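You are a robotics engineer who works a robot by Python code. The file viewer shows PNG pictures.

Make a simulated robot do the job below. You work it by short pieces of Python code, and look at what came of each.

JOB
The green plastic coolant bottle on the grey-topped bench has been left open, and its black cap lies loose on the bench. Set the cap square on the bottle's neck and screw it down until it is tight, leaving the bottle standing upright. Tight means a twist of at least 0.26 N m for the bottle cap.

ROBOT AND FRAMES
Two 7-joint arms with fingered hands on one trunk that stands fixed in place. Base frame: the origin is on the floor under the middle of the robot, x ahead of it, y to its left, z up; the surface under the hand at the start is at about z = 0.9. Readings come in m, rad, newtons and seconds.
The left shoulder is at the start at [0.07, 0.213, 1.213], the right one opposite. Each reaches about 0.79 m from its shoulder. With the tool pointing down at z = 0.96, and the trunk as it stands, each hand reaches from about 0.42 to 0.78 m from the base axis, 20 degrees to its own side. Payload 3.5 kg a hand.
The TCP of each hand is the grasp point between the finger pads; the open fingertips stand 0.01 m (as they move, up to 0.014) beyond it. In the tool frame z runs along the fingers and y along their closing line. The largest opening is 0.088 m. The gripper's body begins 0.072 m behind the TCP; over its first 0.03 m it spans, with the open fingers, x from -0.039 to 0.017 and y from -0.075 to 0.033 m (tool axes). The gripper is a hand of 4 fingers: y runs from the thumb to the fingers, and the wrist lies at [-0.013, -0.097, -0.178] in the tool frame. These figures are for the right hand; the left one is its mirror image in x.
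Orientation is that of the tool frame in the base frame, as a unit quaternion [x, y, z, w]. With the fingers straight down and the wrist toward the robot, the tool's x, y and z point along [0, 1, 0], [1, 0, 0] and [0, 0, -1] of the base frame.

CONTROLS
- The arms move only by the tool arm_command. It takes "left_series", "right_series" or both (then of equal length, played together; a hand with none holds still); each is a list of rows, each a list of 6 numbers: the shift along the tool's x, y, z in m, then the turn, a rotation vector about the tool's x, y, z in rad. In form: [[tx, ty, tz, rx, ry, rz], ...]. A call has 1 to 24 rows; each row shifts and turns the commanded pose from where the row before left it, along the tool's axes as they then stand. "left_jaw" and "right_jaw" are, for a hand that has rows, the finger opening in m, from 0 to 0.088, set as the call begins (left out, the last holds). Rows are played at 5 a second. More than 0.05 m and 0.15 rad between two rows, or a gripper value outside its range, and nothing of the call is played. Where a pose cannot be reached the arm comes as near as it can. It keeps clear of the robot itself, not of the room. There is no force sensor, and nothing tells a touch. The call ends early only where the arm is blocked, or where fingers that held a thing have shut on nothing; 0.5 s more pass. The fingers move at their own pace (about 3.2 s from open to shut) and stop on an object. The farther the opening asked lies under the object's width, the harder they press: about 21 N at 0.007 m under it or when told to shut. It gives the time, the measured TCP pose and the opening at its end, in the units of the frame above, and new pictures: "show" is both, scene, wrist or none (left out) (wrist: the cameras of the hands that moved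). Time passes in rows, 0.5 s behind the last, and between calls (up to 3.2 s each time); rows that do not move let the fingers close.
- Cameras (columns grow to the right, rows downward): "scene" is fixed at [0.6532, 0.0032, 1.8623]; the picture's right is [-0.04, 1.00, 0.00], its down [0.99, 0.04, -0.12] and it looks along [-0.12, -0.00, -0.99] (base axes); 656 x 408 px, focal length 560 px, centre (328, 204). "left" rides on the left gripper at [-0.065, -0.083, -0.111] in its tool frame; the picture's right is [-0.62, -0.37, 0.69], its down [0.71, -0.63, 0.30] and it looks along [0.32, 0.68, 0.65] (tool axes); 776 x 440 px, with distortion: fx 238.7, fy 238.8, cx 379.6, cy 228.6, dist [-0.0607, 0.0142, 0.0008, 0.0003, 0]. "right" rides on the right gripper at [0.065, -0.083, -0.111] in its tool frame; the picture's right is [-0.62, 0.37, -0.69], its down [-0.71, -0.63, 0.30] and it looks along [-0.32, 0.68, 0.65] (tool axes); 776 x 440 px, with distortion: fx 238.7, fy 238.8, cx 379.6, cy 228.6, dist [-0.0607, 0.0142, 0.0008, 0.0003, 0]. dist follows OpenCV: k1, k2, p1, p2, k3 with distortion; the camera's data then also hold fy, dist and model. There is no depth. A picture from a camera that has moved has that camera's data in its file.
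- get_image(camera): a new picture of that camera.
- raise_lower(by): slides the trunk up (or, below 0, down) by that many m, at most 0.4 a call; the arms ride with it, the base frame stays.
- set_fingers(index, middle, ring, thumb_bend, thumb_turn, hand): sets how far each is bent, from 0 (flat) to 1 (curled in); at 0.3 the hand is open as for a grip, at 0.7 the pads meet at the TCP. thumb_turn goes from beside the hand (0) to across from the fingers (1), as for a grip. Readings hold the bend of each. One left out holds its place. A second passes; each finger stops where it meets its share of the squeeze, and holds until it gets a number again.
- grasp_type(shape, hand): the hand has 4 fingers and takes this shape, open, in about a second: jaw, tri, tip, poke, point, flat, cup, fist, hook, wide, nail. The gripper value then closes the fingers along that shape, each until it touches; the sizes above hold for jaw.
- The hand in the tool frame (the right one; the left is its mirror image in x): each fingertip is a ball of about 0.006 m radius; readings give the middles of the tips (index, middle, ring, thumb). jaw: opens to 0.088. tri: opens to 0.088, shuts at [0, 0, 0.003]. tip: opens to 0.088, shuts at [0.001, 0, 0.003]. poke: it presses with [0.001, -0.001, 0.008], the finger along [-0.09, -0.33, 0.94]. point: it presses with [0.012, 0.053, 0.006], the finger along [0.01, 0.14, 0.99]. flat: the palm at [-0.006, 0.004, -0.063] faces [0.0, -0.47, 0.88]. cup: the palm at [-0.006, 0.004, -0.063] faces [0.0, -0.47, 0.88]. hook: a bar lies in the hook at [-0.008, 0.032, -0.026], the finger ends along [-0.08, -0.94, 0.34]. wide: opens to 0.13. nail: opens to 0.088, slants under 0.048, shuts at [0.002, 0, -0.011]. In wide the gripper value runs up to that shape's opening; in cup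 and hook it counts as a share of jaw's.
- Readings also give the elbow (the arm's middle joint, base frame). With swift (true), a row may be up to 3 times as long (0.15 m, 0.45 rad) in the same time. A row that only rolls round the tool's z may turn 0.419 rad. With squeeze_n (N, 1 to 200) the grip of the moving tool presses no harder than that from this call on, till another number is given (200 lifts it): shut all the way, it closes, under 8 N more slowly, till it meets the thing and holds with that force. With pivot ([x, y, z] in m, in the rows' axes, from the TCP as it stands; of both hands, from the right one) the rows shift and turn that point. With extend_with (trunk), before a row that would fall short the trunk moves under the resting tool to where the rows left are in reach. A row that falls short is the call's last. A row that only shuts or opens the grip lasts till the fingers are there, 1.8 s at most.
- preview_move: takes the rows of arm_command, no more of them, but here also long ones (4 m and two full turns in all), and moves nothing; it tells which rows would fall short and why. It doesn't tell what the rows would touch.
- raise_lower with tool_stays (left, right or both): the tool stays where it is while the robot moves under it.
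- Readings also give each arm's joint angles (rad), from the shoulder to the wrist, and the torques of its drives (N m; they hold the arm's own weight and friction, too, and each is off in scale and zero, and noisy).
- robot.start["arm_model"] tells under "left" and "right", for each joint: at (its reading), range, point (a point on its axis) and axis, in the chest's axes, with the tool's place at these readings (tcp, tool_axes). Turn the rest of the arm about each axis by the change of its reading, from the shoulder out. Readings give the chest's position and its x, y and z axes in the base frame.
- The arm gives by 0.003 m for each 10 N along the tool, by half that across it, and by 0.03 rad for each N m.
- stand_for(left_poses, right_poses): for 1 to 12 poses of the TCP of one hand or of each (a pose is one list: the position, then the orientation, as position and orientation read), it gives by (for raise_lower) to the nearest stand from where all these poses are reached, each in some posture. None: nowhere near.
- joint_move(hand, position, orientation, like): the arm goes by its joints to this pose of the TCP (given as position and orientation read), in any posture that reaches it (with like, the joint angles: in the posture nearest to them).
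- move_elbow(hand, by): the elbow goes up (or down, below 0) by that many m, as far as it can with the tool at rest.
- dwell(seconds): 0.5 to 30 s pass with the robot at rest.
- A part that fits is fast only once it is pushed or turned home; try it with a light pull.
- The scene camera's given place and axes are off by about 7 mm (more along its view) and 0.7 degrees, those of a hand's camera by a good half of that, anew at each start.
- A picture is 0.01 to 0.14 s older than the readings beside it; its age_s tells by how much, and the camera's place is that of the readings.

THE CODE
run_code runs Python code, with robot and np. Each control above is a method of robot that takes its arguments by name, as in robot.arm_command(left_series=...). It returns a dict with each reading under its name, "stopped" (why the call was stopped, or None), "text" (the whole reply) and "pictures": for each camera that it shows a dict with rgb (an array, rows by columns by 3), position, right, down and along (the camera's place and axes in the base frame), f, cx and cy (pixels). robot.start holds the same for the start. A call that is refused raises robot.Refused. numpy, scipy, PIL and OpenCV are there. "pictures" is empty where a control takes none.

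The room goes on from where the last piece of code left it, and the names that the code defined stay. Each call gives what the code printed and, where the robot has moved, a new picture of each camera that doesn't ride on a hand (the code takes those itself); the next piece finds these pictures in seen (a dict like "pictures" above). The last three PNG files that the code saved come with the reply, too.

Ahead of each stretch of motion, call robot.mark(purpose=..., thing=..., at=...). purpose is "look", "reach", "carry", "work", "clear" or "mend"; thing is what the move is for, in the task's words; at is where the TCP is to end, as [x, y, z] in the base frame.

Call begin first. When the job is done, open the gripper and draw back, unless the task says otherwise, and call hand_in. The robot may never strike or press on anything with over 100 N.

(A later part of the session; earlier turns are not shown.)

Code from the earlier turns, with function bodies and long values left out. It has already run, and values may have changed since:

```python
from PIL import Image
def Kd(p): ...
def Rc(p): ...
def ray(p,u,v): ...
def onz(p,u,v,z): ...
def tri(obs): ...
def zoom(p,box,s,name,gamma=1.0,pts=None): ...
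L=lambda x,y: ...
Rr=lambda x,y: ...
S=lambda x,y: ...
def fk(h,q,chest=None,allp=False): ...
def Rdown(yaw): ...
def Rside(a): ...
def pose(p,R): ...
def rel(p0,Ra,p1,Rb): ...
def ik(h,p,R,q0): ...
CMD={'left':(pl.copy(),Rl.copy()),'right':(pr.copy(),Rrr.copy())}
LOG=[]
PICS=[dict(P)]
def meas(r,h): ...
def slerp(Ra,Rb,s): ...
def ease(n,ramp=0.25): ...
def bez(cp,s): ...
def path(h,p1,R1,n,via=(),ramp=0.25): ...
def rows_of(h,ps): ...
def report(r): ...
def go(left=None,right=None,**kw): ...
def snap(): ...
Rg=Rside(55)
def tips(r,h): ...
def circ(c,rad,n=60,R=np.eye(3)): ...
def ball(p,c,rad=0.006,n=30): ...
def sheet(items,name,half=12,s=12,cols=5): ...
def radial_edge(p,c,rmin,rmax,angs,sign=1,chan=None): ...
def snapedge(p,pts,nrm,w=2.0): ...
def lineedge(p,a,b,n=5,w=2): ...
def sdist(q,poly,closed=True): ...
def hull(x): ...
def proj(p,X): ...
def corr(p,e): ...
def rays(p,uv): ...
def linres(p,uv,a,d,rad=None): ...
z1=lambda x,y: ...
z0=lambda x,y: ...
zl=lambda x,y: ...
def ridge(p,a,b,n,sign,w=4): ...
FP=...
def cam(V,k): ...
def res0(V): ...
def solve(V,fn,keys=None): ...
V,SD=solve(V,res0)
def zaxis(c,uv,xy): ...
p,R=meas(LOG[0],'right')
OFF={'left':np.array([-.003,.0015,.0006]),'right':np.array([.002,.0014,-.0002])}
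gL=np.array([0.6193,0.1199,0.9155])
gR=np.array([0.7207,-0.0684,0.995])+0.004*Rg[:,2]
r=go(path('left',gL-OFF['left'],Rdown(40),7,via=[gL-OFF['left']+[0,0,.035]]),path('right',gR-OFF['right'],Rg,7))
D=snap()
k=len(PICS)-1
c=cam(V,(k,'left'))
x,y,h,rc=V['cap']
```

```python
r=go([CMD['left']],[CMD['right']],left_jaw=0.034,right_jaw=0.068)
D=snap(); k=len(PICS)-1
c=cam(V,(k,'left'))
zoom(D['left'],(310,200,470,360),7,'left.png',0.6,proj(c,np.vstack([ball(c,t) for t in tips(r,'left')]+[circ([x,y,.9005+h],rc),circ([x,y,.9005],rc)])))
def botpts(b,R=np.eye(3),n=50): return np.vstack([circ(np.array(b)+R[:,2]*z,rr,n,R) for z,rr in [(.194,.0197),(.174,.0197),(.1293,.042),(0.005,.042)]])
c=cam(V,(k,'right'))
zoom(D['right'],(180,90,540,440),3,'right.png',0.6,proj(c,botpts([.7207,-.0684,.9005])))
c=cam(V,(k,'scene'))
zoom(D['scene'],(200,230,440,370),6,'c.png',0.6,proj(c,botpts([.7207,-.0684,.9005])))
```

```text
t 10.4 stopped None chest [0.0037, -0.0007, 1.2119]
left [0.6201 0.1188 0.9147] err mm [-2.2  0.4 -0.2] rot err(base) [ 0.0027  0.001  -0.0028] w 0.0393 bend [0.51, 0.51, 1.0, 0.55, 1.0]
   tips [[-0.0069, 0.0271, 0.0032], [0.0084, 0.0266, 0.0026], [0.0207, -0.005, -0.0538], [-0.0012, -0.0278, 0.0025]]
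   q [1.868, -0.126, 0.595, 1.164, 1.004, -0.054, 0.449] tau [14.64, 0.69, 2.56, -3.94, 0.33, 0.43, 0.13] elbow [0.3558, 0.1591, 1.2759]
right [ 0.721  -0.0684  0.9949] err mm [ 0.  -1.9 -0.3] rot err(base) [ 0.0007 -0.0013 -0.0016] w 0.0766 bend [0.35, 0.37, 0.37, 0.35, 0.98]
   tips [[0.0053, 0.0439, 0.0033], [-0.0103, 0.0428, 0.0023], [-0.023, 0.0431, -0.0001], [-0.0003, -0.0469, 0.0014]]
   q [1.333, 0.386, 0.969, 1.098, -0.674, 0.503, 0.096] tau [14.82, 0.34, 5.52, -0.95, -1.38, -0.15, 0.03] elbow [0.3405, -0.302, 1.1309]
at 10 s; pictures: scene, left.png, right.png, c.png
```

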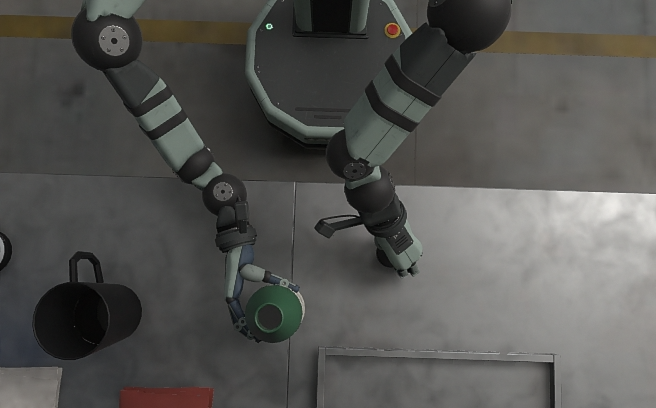

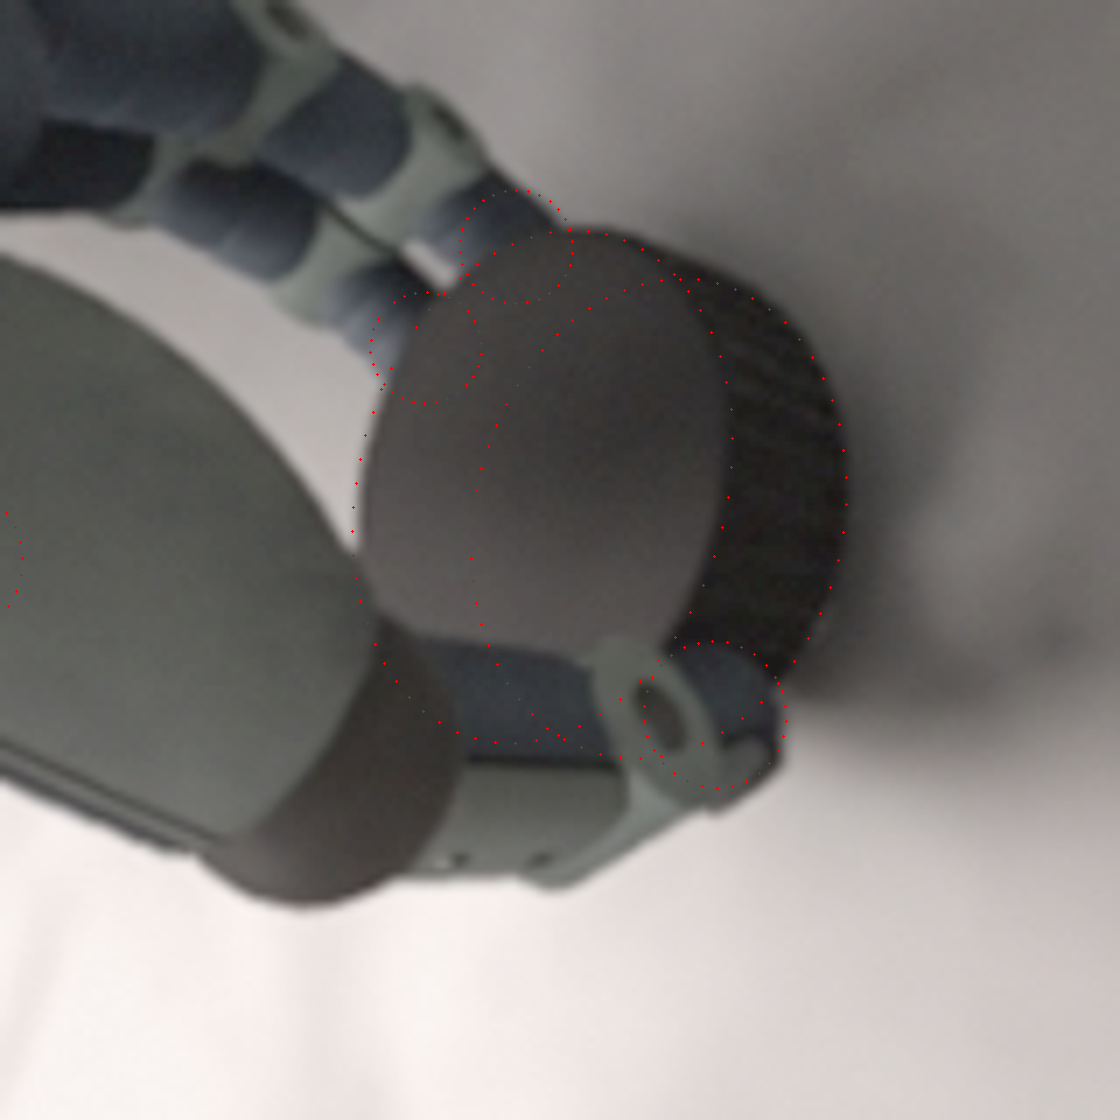

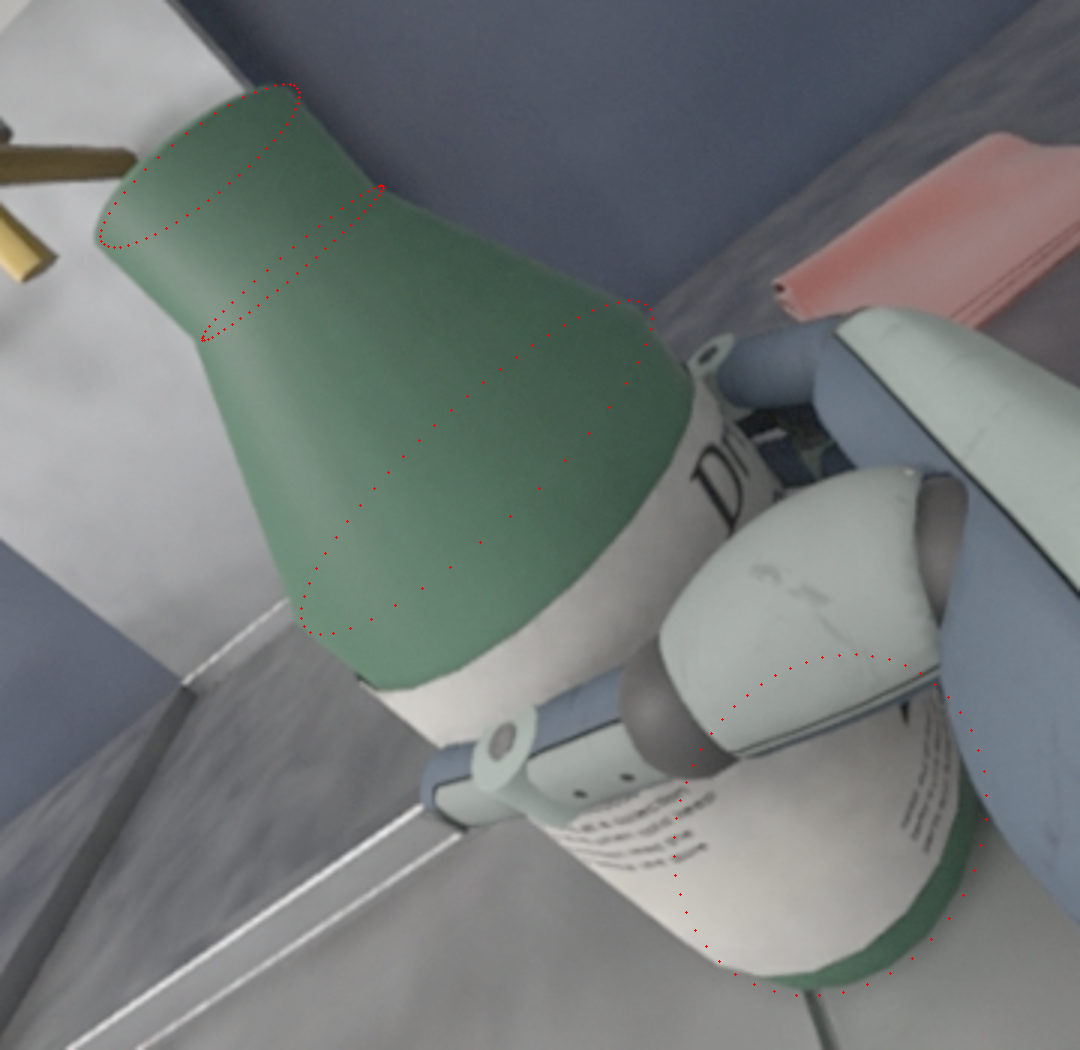

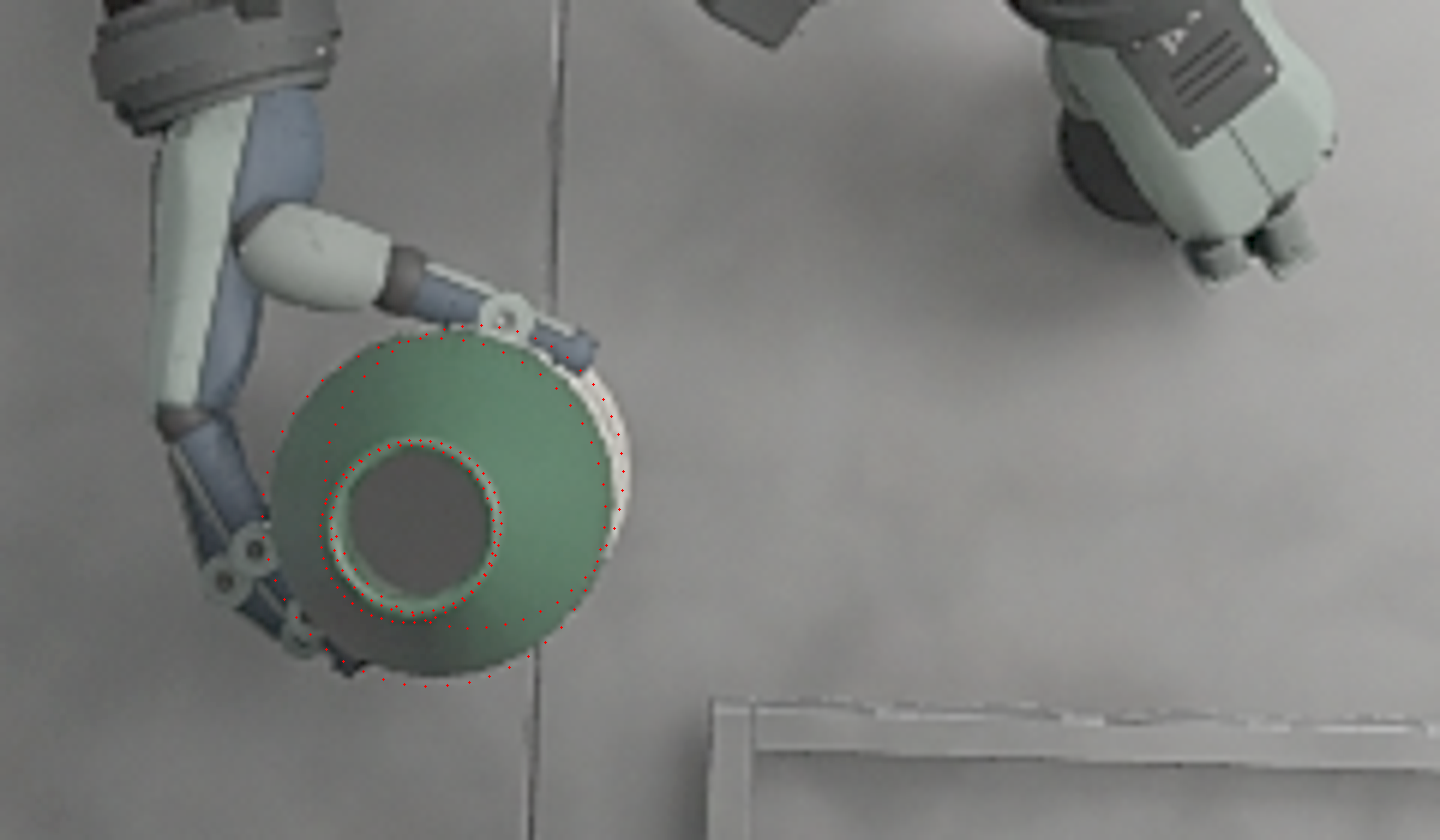

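```python
HOME_R=CMD['right'][0].copy(); B0=np.array([0.7207,-0.0684])
W=np.array([0.578,0.065])
tR=HOME_R+np.r_[W-B0,0]
tL=np.r_[W,1.132]-np.array([-.0025,.001,0])
n=15
pR=path('right',tR,Rg,n,via=[HOME_R+[0,0,.022],tR+[0,0,.022]],ramp=0.35)
p0=CMD['left'][0]
pL=path('left',tL,Rdown(48),10,via=[p0+[0,0,.13],p0+[0,0,.225]],ramp=0.25); pL+= [pL[-1]]*(n-10)
for (a,Ra),(b,_) in zip(pL,pR):
    cm=a+Ra@[-.065,-.083,-.111]
    print(np.round(a,3),np.round(b,3),'tcp dxy %.3f dz %.3f | cam dxy %.3f dz %.3f'%(np.linalg.norm((a-b)[:2]),a[2]-.0145-(b[2]+.1),np.linalg.norm((cm-b)[:2]),cm[2]-b[2]-.1))
rl=rows_of('left',pL);rr=rows_of('right',pR)
pv=robot.preview_move(left_series=rl+[[0,0,.035,0,0,0]]+[[0,0,0,0,0,np.radians(22)]]*8,right_series=rr+[[0]*6]*9);print(pv['text'])
```

```text
[0.622 0.118 0.922] [ 0.721 -0.066  0.997] tcp dxy 0.209 dz -0.190 | cam dxy 0.145 dz -0.065
[0.622 0.118 0.942] [ 0.717 -0.063  1.001] tcp dxy 0.205 dz -0.174 | cam dxy 0.139 dz -0.048
[0.622 0.118 0.975] [ 0.711 -0.057  1.004] tcp dxy 0.196 dz -0.144 | cam dxy 0.128 dz -0.018
[0.622 0.117 1.008] [ 0.701 -0.047  1.007] tcp dxy 0.183 dz -0.113 | cam dxy 0.113 dz 0.012
[0.62  0.116 1.042] [ 0.688 -0.035  1.009] tcp dxy 0.165 dz -0.082 | cam dxy 0.094 dz 0.043
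[0.617 0.112 1.075] [ 0.672 -0.021  1.011] tcp dxy 0.144 dz -0.051 | cam dxy 0.074 dz 0.075
[0.611 0.103 1.106] [ 0.657 -0.007  1.012] tcp dxy 0.120 dz -0.020 | cam dxy 0.058 dz 0.105
[0.596 0.085 1.129] [0.642 0.007 1.012] tcp dxy 0.090 dz 0.003 | cam dxy 0.061 dz 0.128
[0.585 0.069 1.132] [0.627 0.022 1.011] tcp dxy 0.064 dz 0.007 | cam dxy 0.076 dz 0.133
[0.58  0.064 1.132] [0.612 0.036 1.009] tcp dxy 0.042 dz 0.008 | cam dxy 0.086 dz 0.134
[0.58  0.064 1.132] [0.599 0.048 1.007] tcp dxy 0.024 dz 0.010 | cam dxy 0.093 dz 0.136
[0.58  0.064 1.132] [0.589 0.057 1.004] tcp dxy 0.011 dz 0.013 | cam dxy 0.100 dz 0.139
[0.58  0.064 1.132] [0.582 0.063 1.001] tcp dxy 0.002 dz 0.017 | cam dxy 0.105 dz 0.142
[0.58  0.064 1.132] [0.579 0.067 0.997] tcp dxy 0.003 dz 0.020 | cam dxy 0.108 dz 0.146
[0.58  0.064 1.132] [0.578 0.067 0.995] tcp dxy 0.004 dz 0.022 | cam dxy 0.108 dz 0.148
every row is in reach
left fingertips at the last pose, as now bent (base frame): [[0.556, 0.048, 1.095], [0.568, 0.038, 1.095], [0.598, 0.055, 1.151], [0.595, 0.087, 1.096]]
right fingertips at the last pose, as now bent (base frame): [[0.616, 0.044, 1.002], [0.615, 0.045, 0.987], [0.613, 0.042, 0.974], [0.541, 0.095, 0.997]]
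at 10 s; pictures: scene
```

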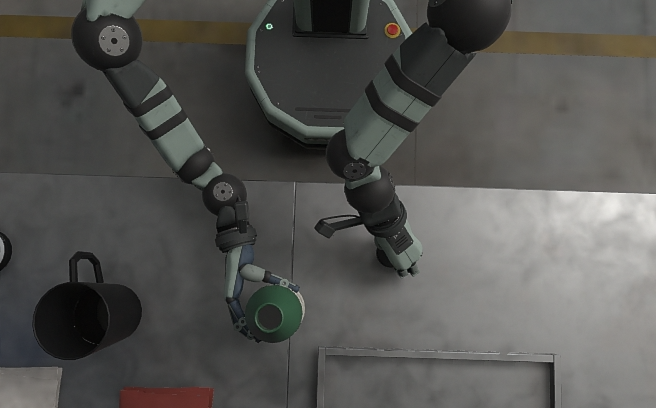

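```python
tL=np.r_[W,1.138]-np.array([-.0025,.001,0])
pR=[CMD['right']]*2+path('right',tR,Rg,14,via=[HOME_R+[0,0,.018],tR+[0,0,.018]],ramp=0.35)
pL=path('left',tL,Rdown(48),11,via=[p0+[0,0,.14],p0+[0,0,.24]],ramp=0.2); pL+= [pL[-1]]*5
robot.mark(purpose='carry',thing='black cap and green coolant bottle',at=[W[0],W[1],1.138])
r=go(pL,pR,left_jaw=0.028,right_jaw=0.062)
D=snap(); k=len(PICS)-1
c=cam(V,(k,'scene'))
zoom(D['scene'],(220,140,460,300),6,'c.png',0.6,proj(c,botpts([*W,.9005])))
```

```text
t 12.3 stopped stopped in row 6 (left hand): the held thing left the tool; the commanded pose is now the measured one chest [0.0061, -0.0014, 1.2124]
left [0.6186 0.1165 1.0554] err mm [ 38.1  52.5 -82.6] rot err(base) [ 0.001   0.0082 -0.0662] w 0.0253 bend [0.57, 0.58, 0.95, 0.6, 1.0]
   tips [[-0.0076, 0.02, 0.0039], [0.0089, 0.0206, 0.0027], [0.0211, -0.0054, -0.0472], [0.0002, -0.0203, 0.0033]]
   q [2.142, -0.119, 0.696, 1.164, 1.197, -0.283, 0.358] tau [14.66, 2.02, 2.81, -4.44, 0.36, 0.49, 0.16] elbow [0.3292, 0.1623, 1.3516]
right [ 0.6992 -0.0457  1.0049] err mm [ 120.9 -112.6    9.7] rot err(base) [-0.0007  0.0044 -0.0004] w 0.0781 bend [0.33, 0.37, 0.37, 0.35, 0.99]
   tips [[0.0052, 0.0462, 0.0024], [-0.0096, 0.0426, 0.0037], [-0.0244, 0.0417, 0.0009], [-0.002, -0.0478, 0.0019]]
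   q [1.374, 0.405, 0.958, 1.264, -0.7, 0.611, 0.017] tau [18.25, 0.81, 7.39, -1.19, -2.67, 0.04, 0.09] elbow [0.3419, -0.3057, 1.1406]
time_s: 12.3
left_position: [0.6186, 0.1165, 1.0554]
left_orientation: [0.389, 0.921, -0.001, -0.004]
left_width: 0.0253
left_shape: tri
left_bend: [0.57, 0.58, 0.95, 0.6, 1.0]
left_fingertips: [[-0.0076, 0.02, 0.0039], [0.0089, 0.0206, 0.0027], [0.0211, -0.0054, -0.0472], [0.0002, -0.0203, 0.0033]]
left_joint angles: [2.142, -0.119, 0.696, 1.164, 1.197, -0.283, 0.358]
left_joint torques: [14.66, 2.02, 2.81, -4.44, 0.36, 0.49, 0.16]
left_elbow: [0.3292, 0.1623, 1.3516]
right_position: [0.6992, -0.0457, 1.0049]
right_orientation: [0.629, 0.326, 0.626, -0.327]
right_width: 0.0781
right_shape: wide
right_bend: [0.33, 0.37, 0.37, 0.35, 0.99]
right_fingertips: [[0.0052, 0.0462, 0.0024], [-0.0096, 0.0426, 0.0037], [-0.0244, 0.0417, 0.0009], [-0.002, -0.0478, 0.0019]]
right_joint angles: [1.374, 0.405, 0.958, 1.264, -0.7, 0.611, 0.017]
right_joint torques: [18.25, 0.81, 7.39, -1.19, -2.67, 0.04, 0.09]
right_elbow: [0.3419, -0.3057, 1.1406]
left joints allow a turn about the tool's z of: [2.618, -0.349]
right joints allow a turn about the tool's z of: [2.269, -0.698]
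trunk travel left (down, up): [-0.775, 0.065]
chest position: [0.0061, -0.0014, 1.2124]
chest axes: [[1.0, 0.0, -0.0055], [0.0, 1.0, 0.0007], [0.0055, -0.0007, 1.0]]
stopped in row 6 (left hand): the held thing left the tool; the commanded pose is now the measured one
at 12 s; pictures: scene, left.png, right.png, c.png
```

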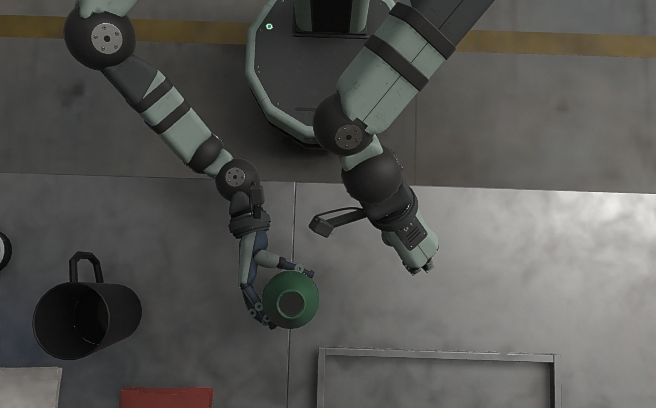

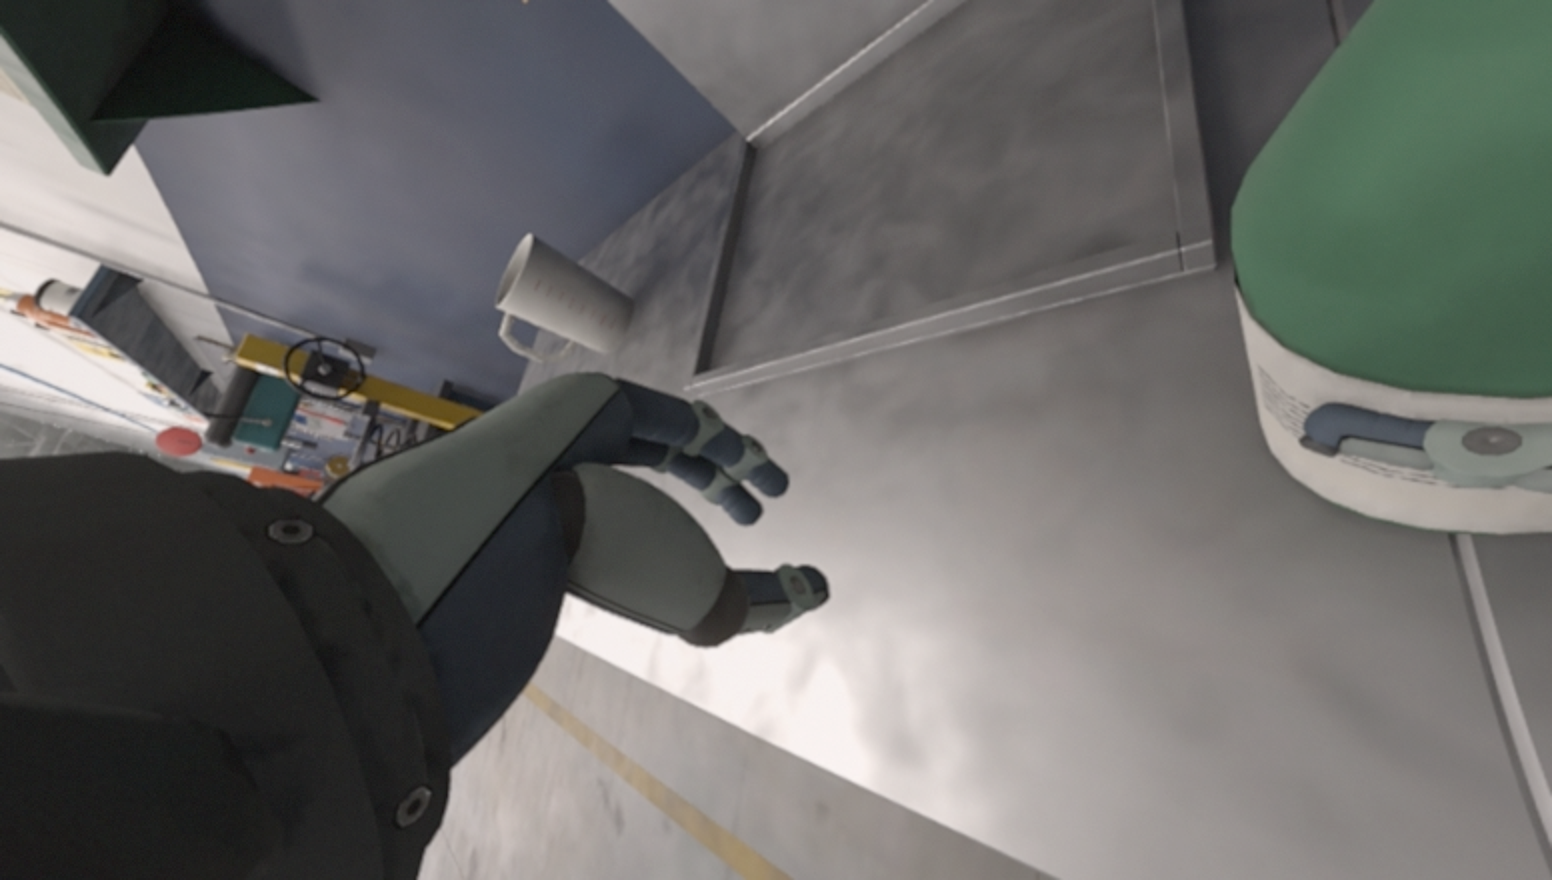

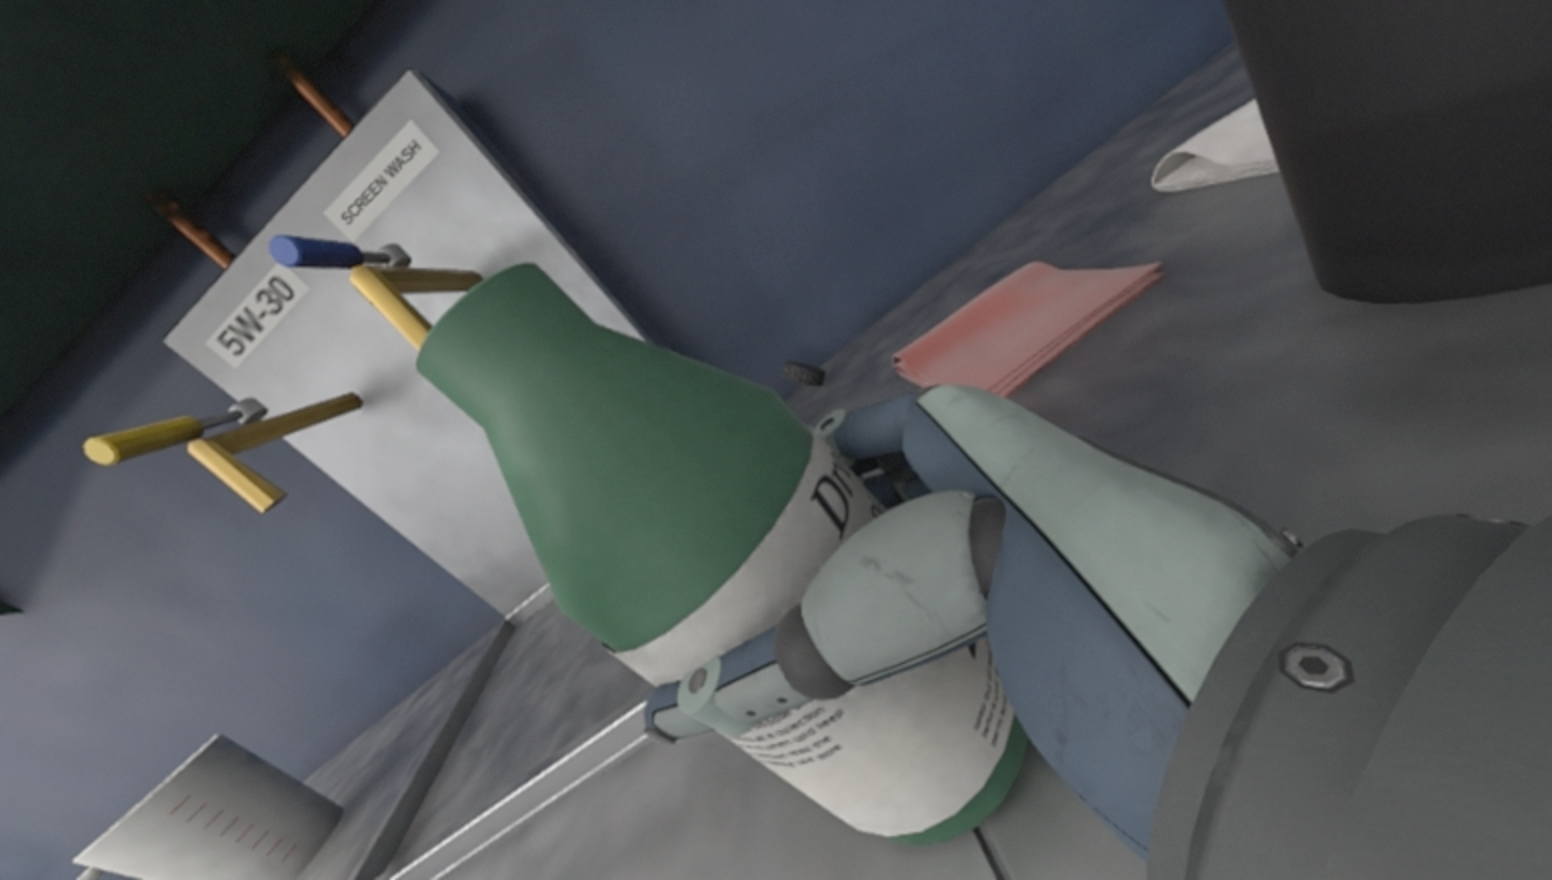

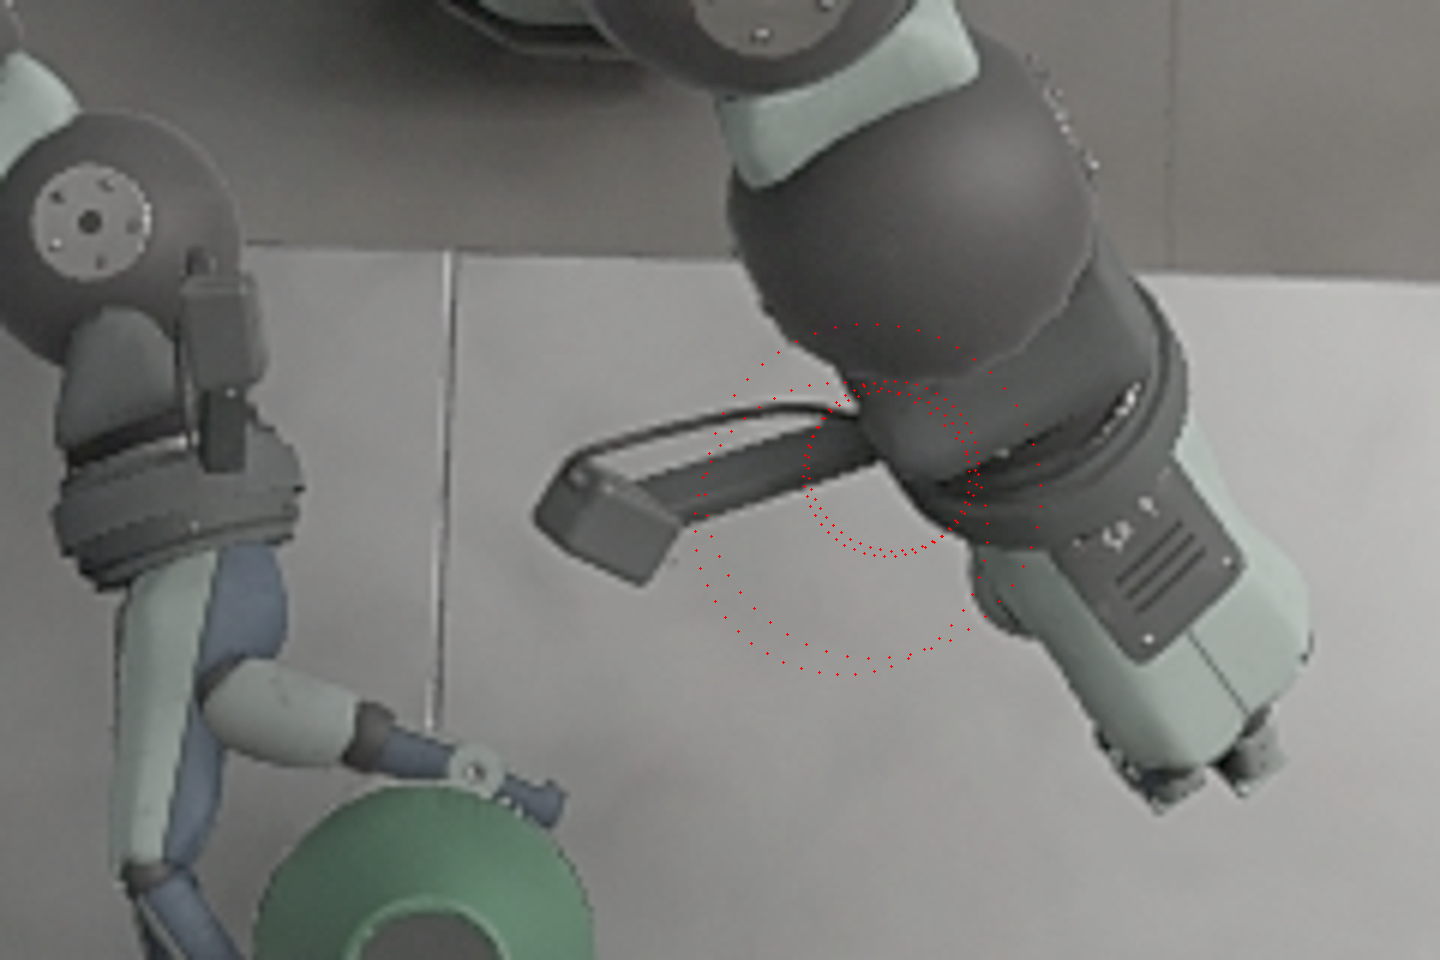

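```python
for h in ('left','right'): CMD[h]=meas(r,h)
c=cam(V,(k,'right')); print(onz(c,401.5,187,0.92))
D=snap(); k=len(PICS)-1
zoom(D['scene'],(0,0,656,408),2,'c.png',0.7)
```

```text
[ 1.1516894 -0.1094226  0.92     ]
at 12 s; pictures: left.png, right.png, c.png
```

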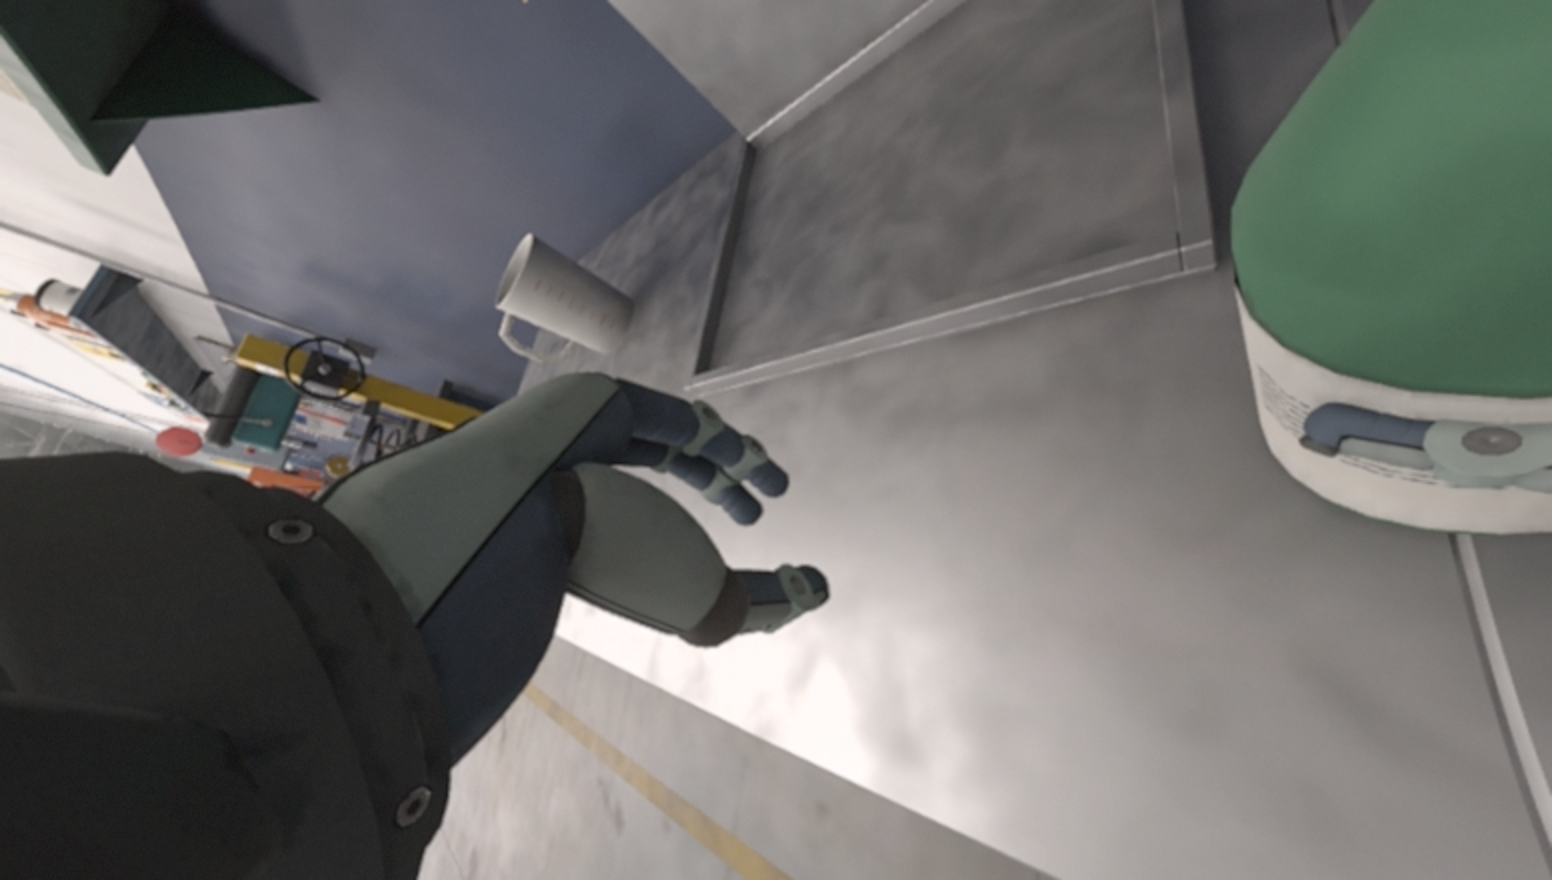

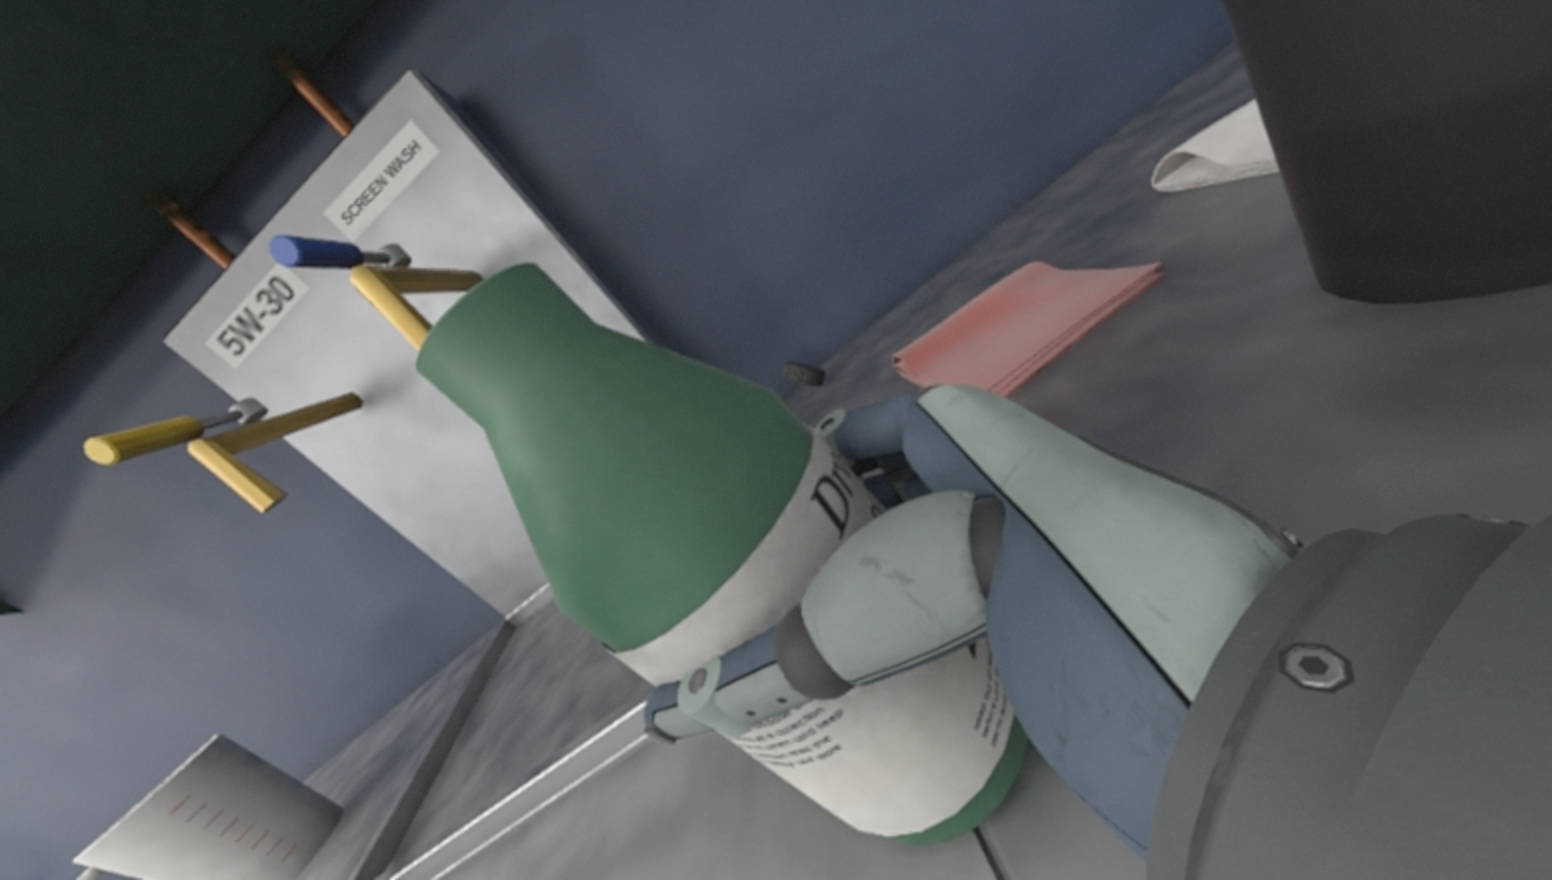

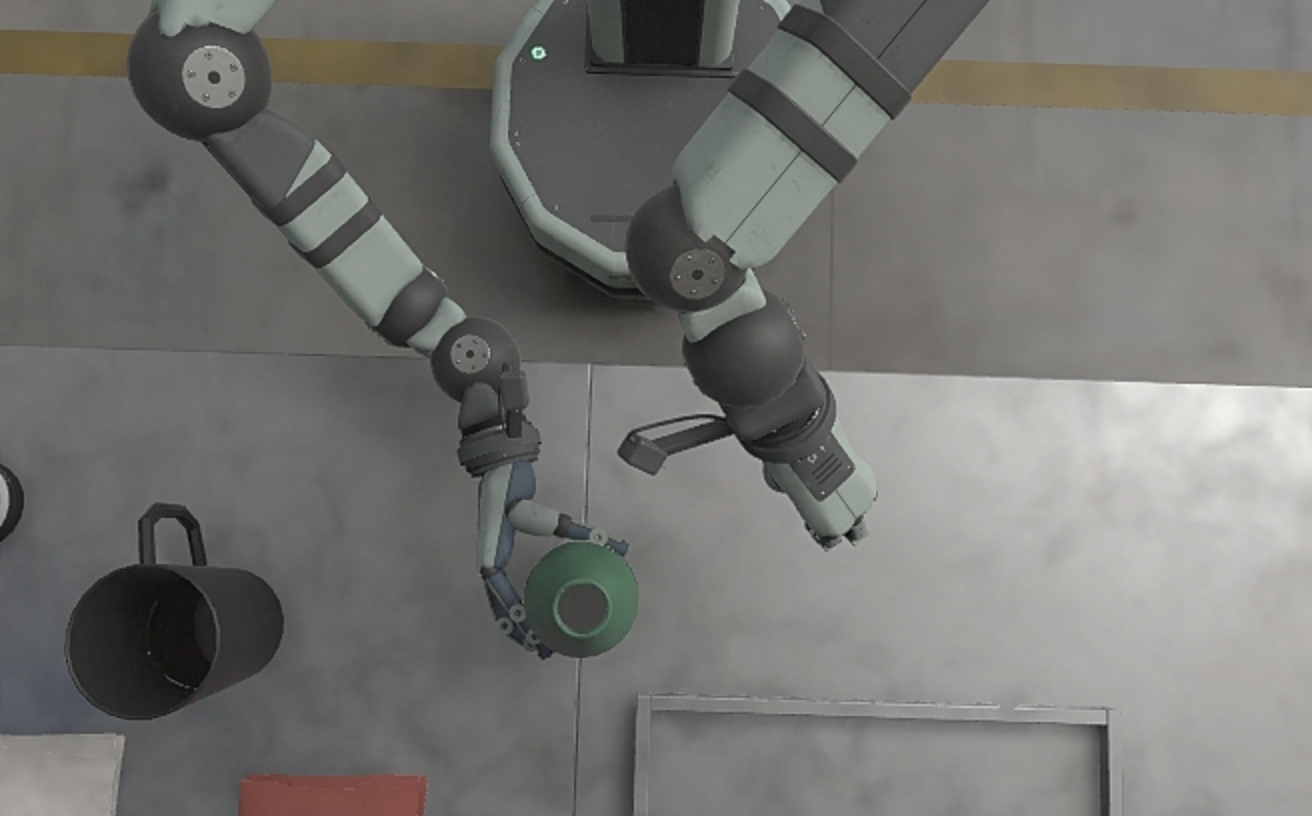

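```python
a=zoom(D['right'],(360,150,440,230),9,None,0.55)
robot.mark(purpose='mend',thing='black cap',at=CMD['left'][0].tolist())
r=robot.dwell(seconds=0.5); report(r)
D=snap(); k=len(PICS)-1
b=zoom(D['right'],(360,150,440,230),9,None,0.55)
Image.fromarray(np.hstack([a,b])).save('c.png')
```

```text
t 12.8 stopped None chest [0.0059, -0.0009, 1.2128]
left [0.6179 0.1158 1.055 ] err mm [-0.7 -0.7 -0.4] rot err(base) [-0.0008 -0.0018  0.    ] w 0.0273 bend [0.57, 0.57, 0.95, 0.58, 1.0]
   tips [[-0.0076, 0.02, 0.0039], [0.0089, 0.0206, 0.0027], [0.0211, -0.0054, -0.0472], [-0.0005, -0.0209, 0.0029]]
   q [2.143, -0.117, 0.698, 1.168, 1.197, -0.281, 0.358] tau [13.61, 1.77, 2.21, -4.98, 0.2, 0.39, 0.07] elbow [0.3292, 0.1623, 1.3516]
right [ 0.6969 -0.0459  1.0067] err mm [-2.3 -0.2  1.8] rot err(base) [-0.0006 -0.0019  0.0019] w 0.0781 bend [0.33, 0.37, 0.37, 0.35, 0.99]
   tips [[0.0052, 0.0462, 0.0024], [-0.0096, 0.0426, 0.0037], [-0.0244, 0.0417, 0.0009], [-0.002, -0.0478, 0.0019]]
   q [1.375, 0.405, 0.958, 1.264, -0.7, 0.611, 0.017] tau [18.11, 0.61, 7.71, -1.61, -2.53, 0.02, 0.2] elbow [0.3419, -0.3057, 1.1406]
at 13 s; pictures: scene, left.png, right.png, c.png
```

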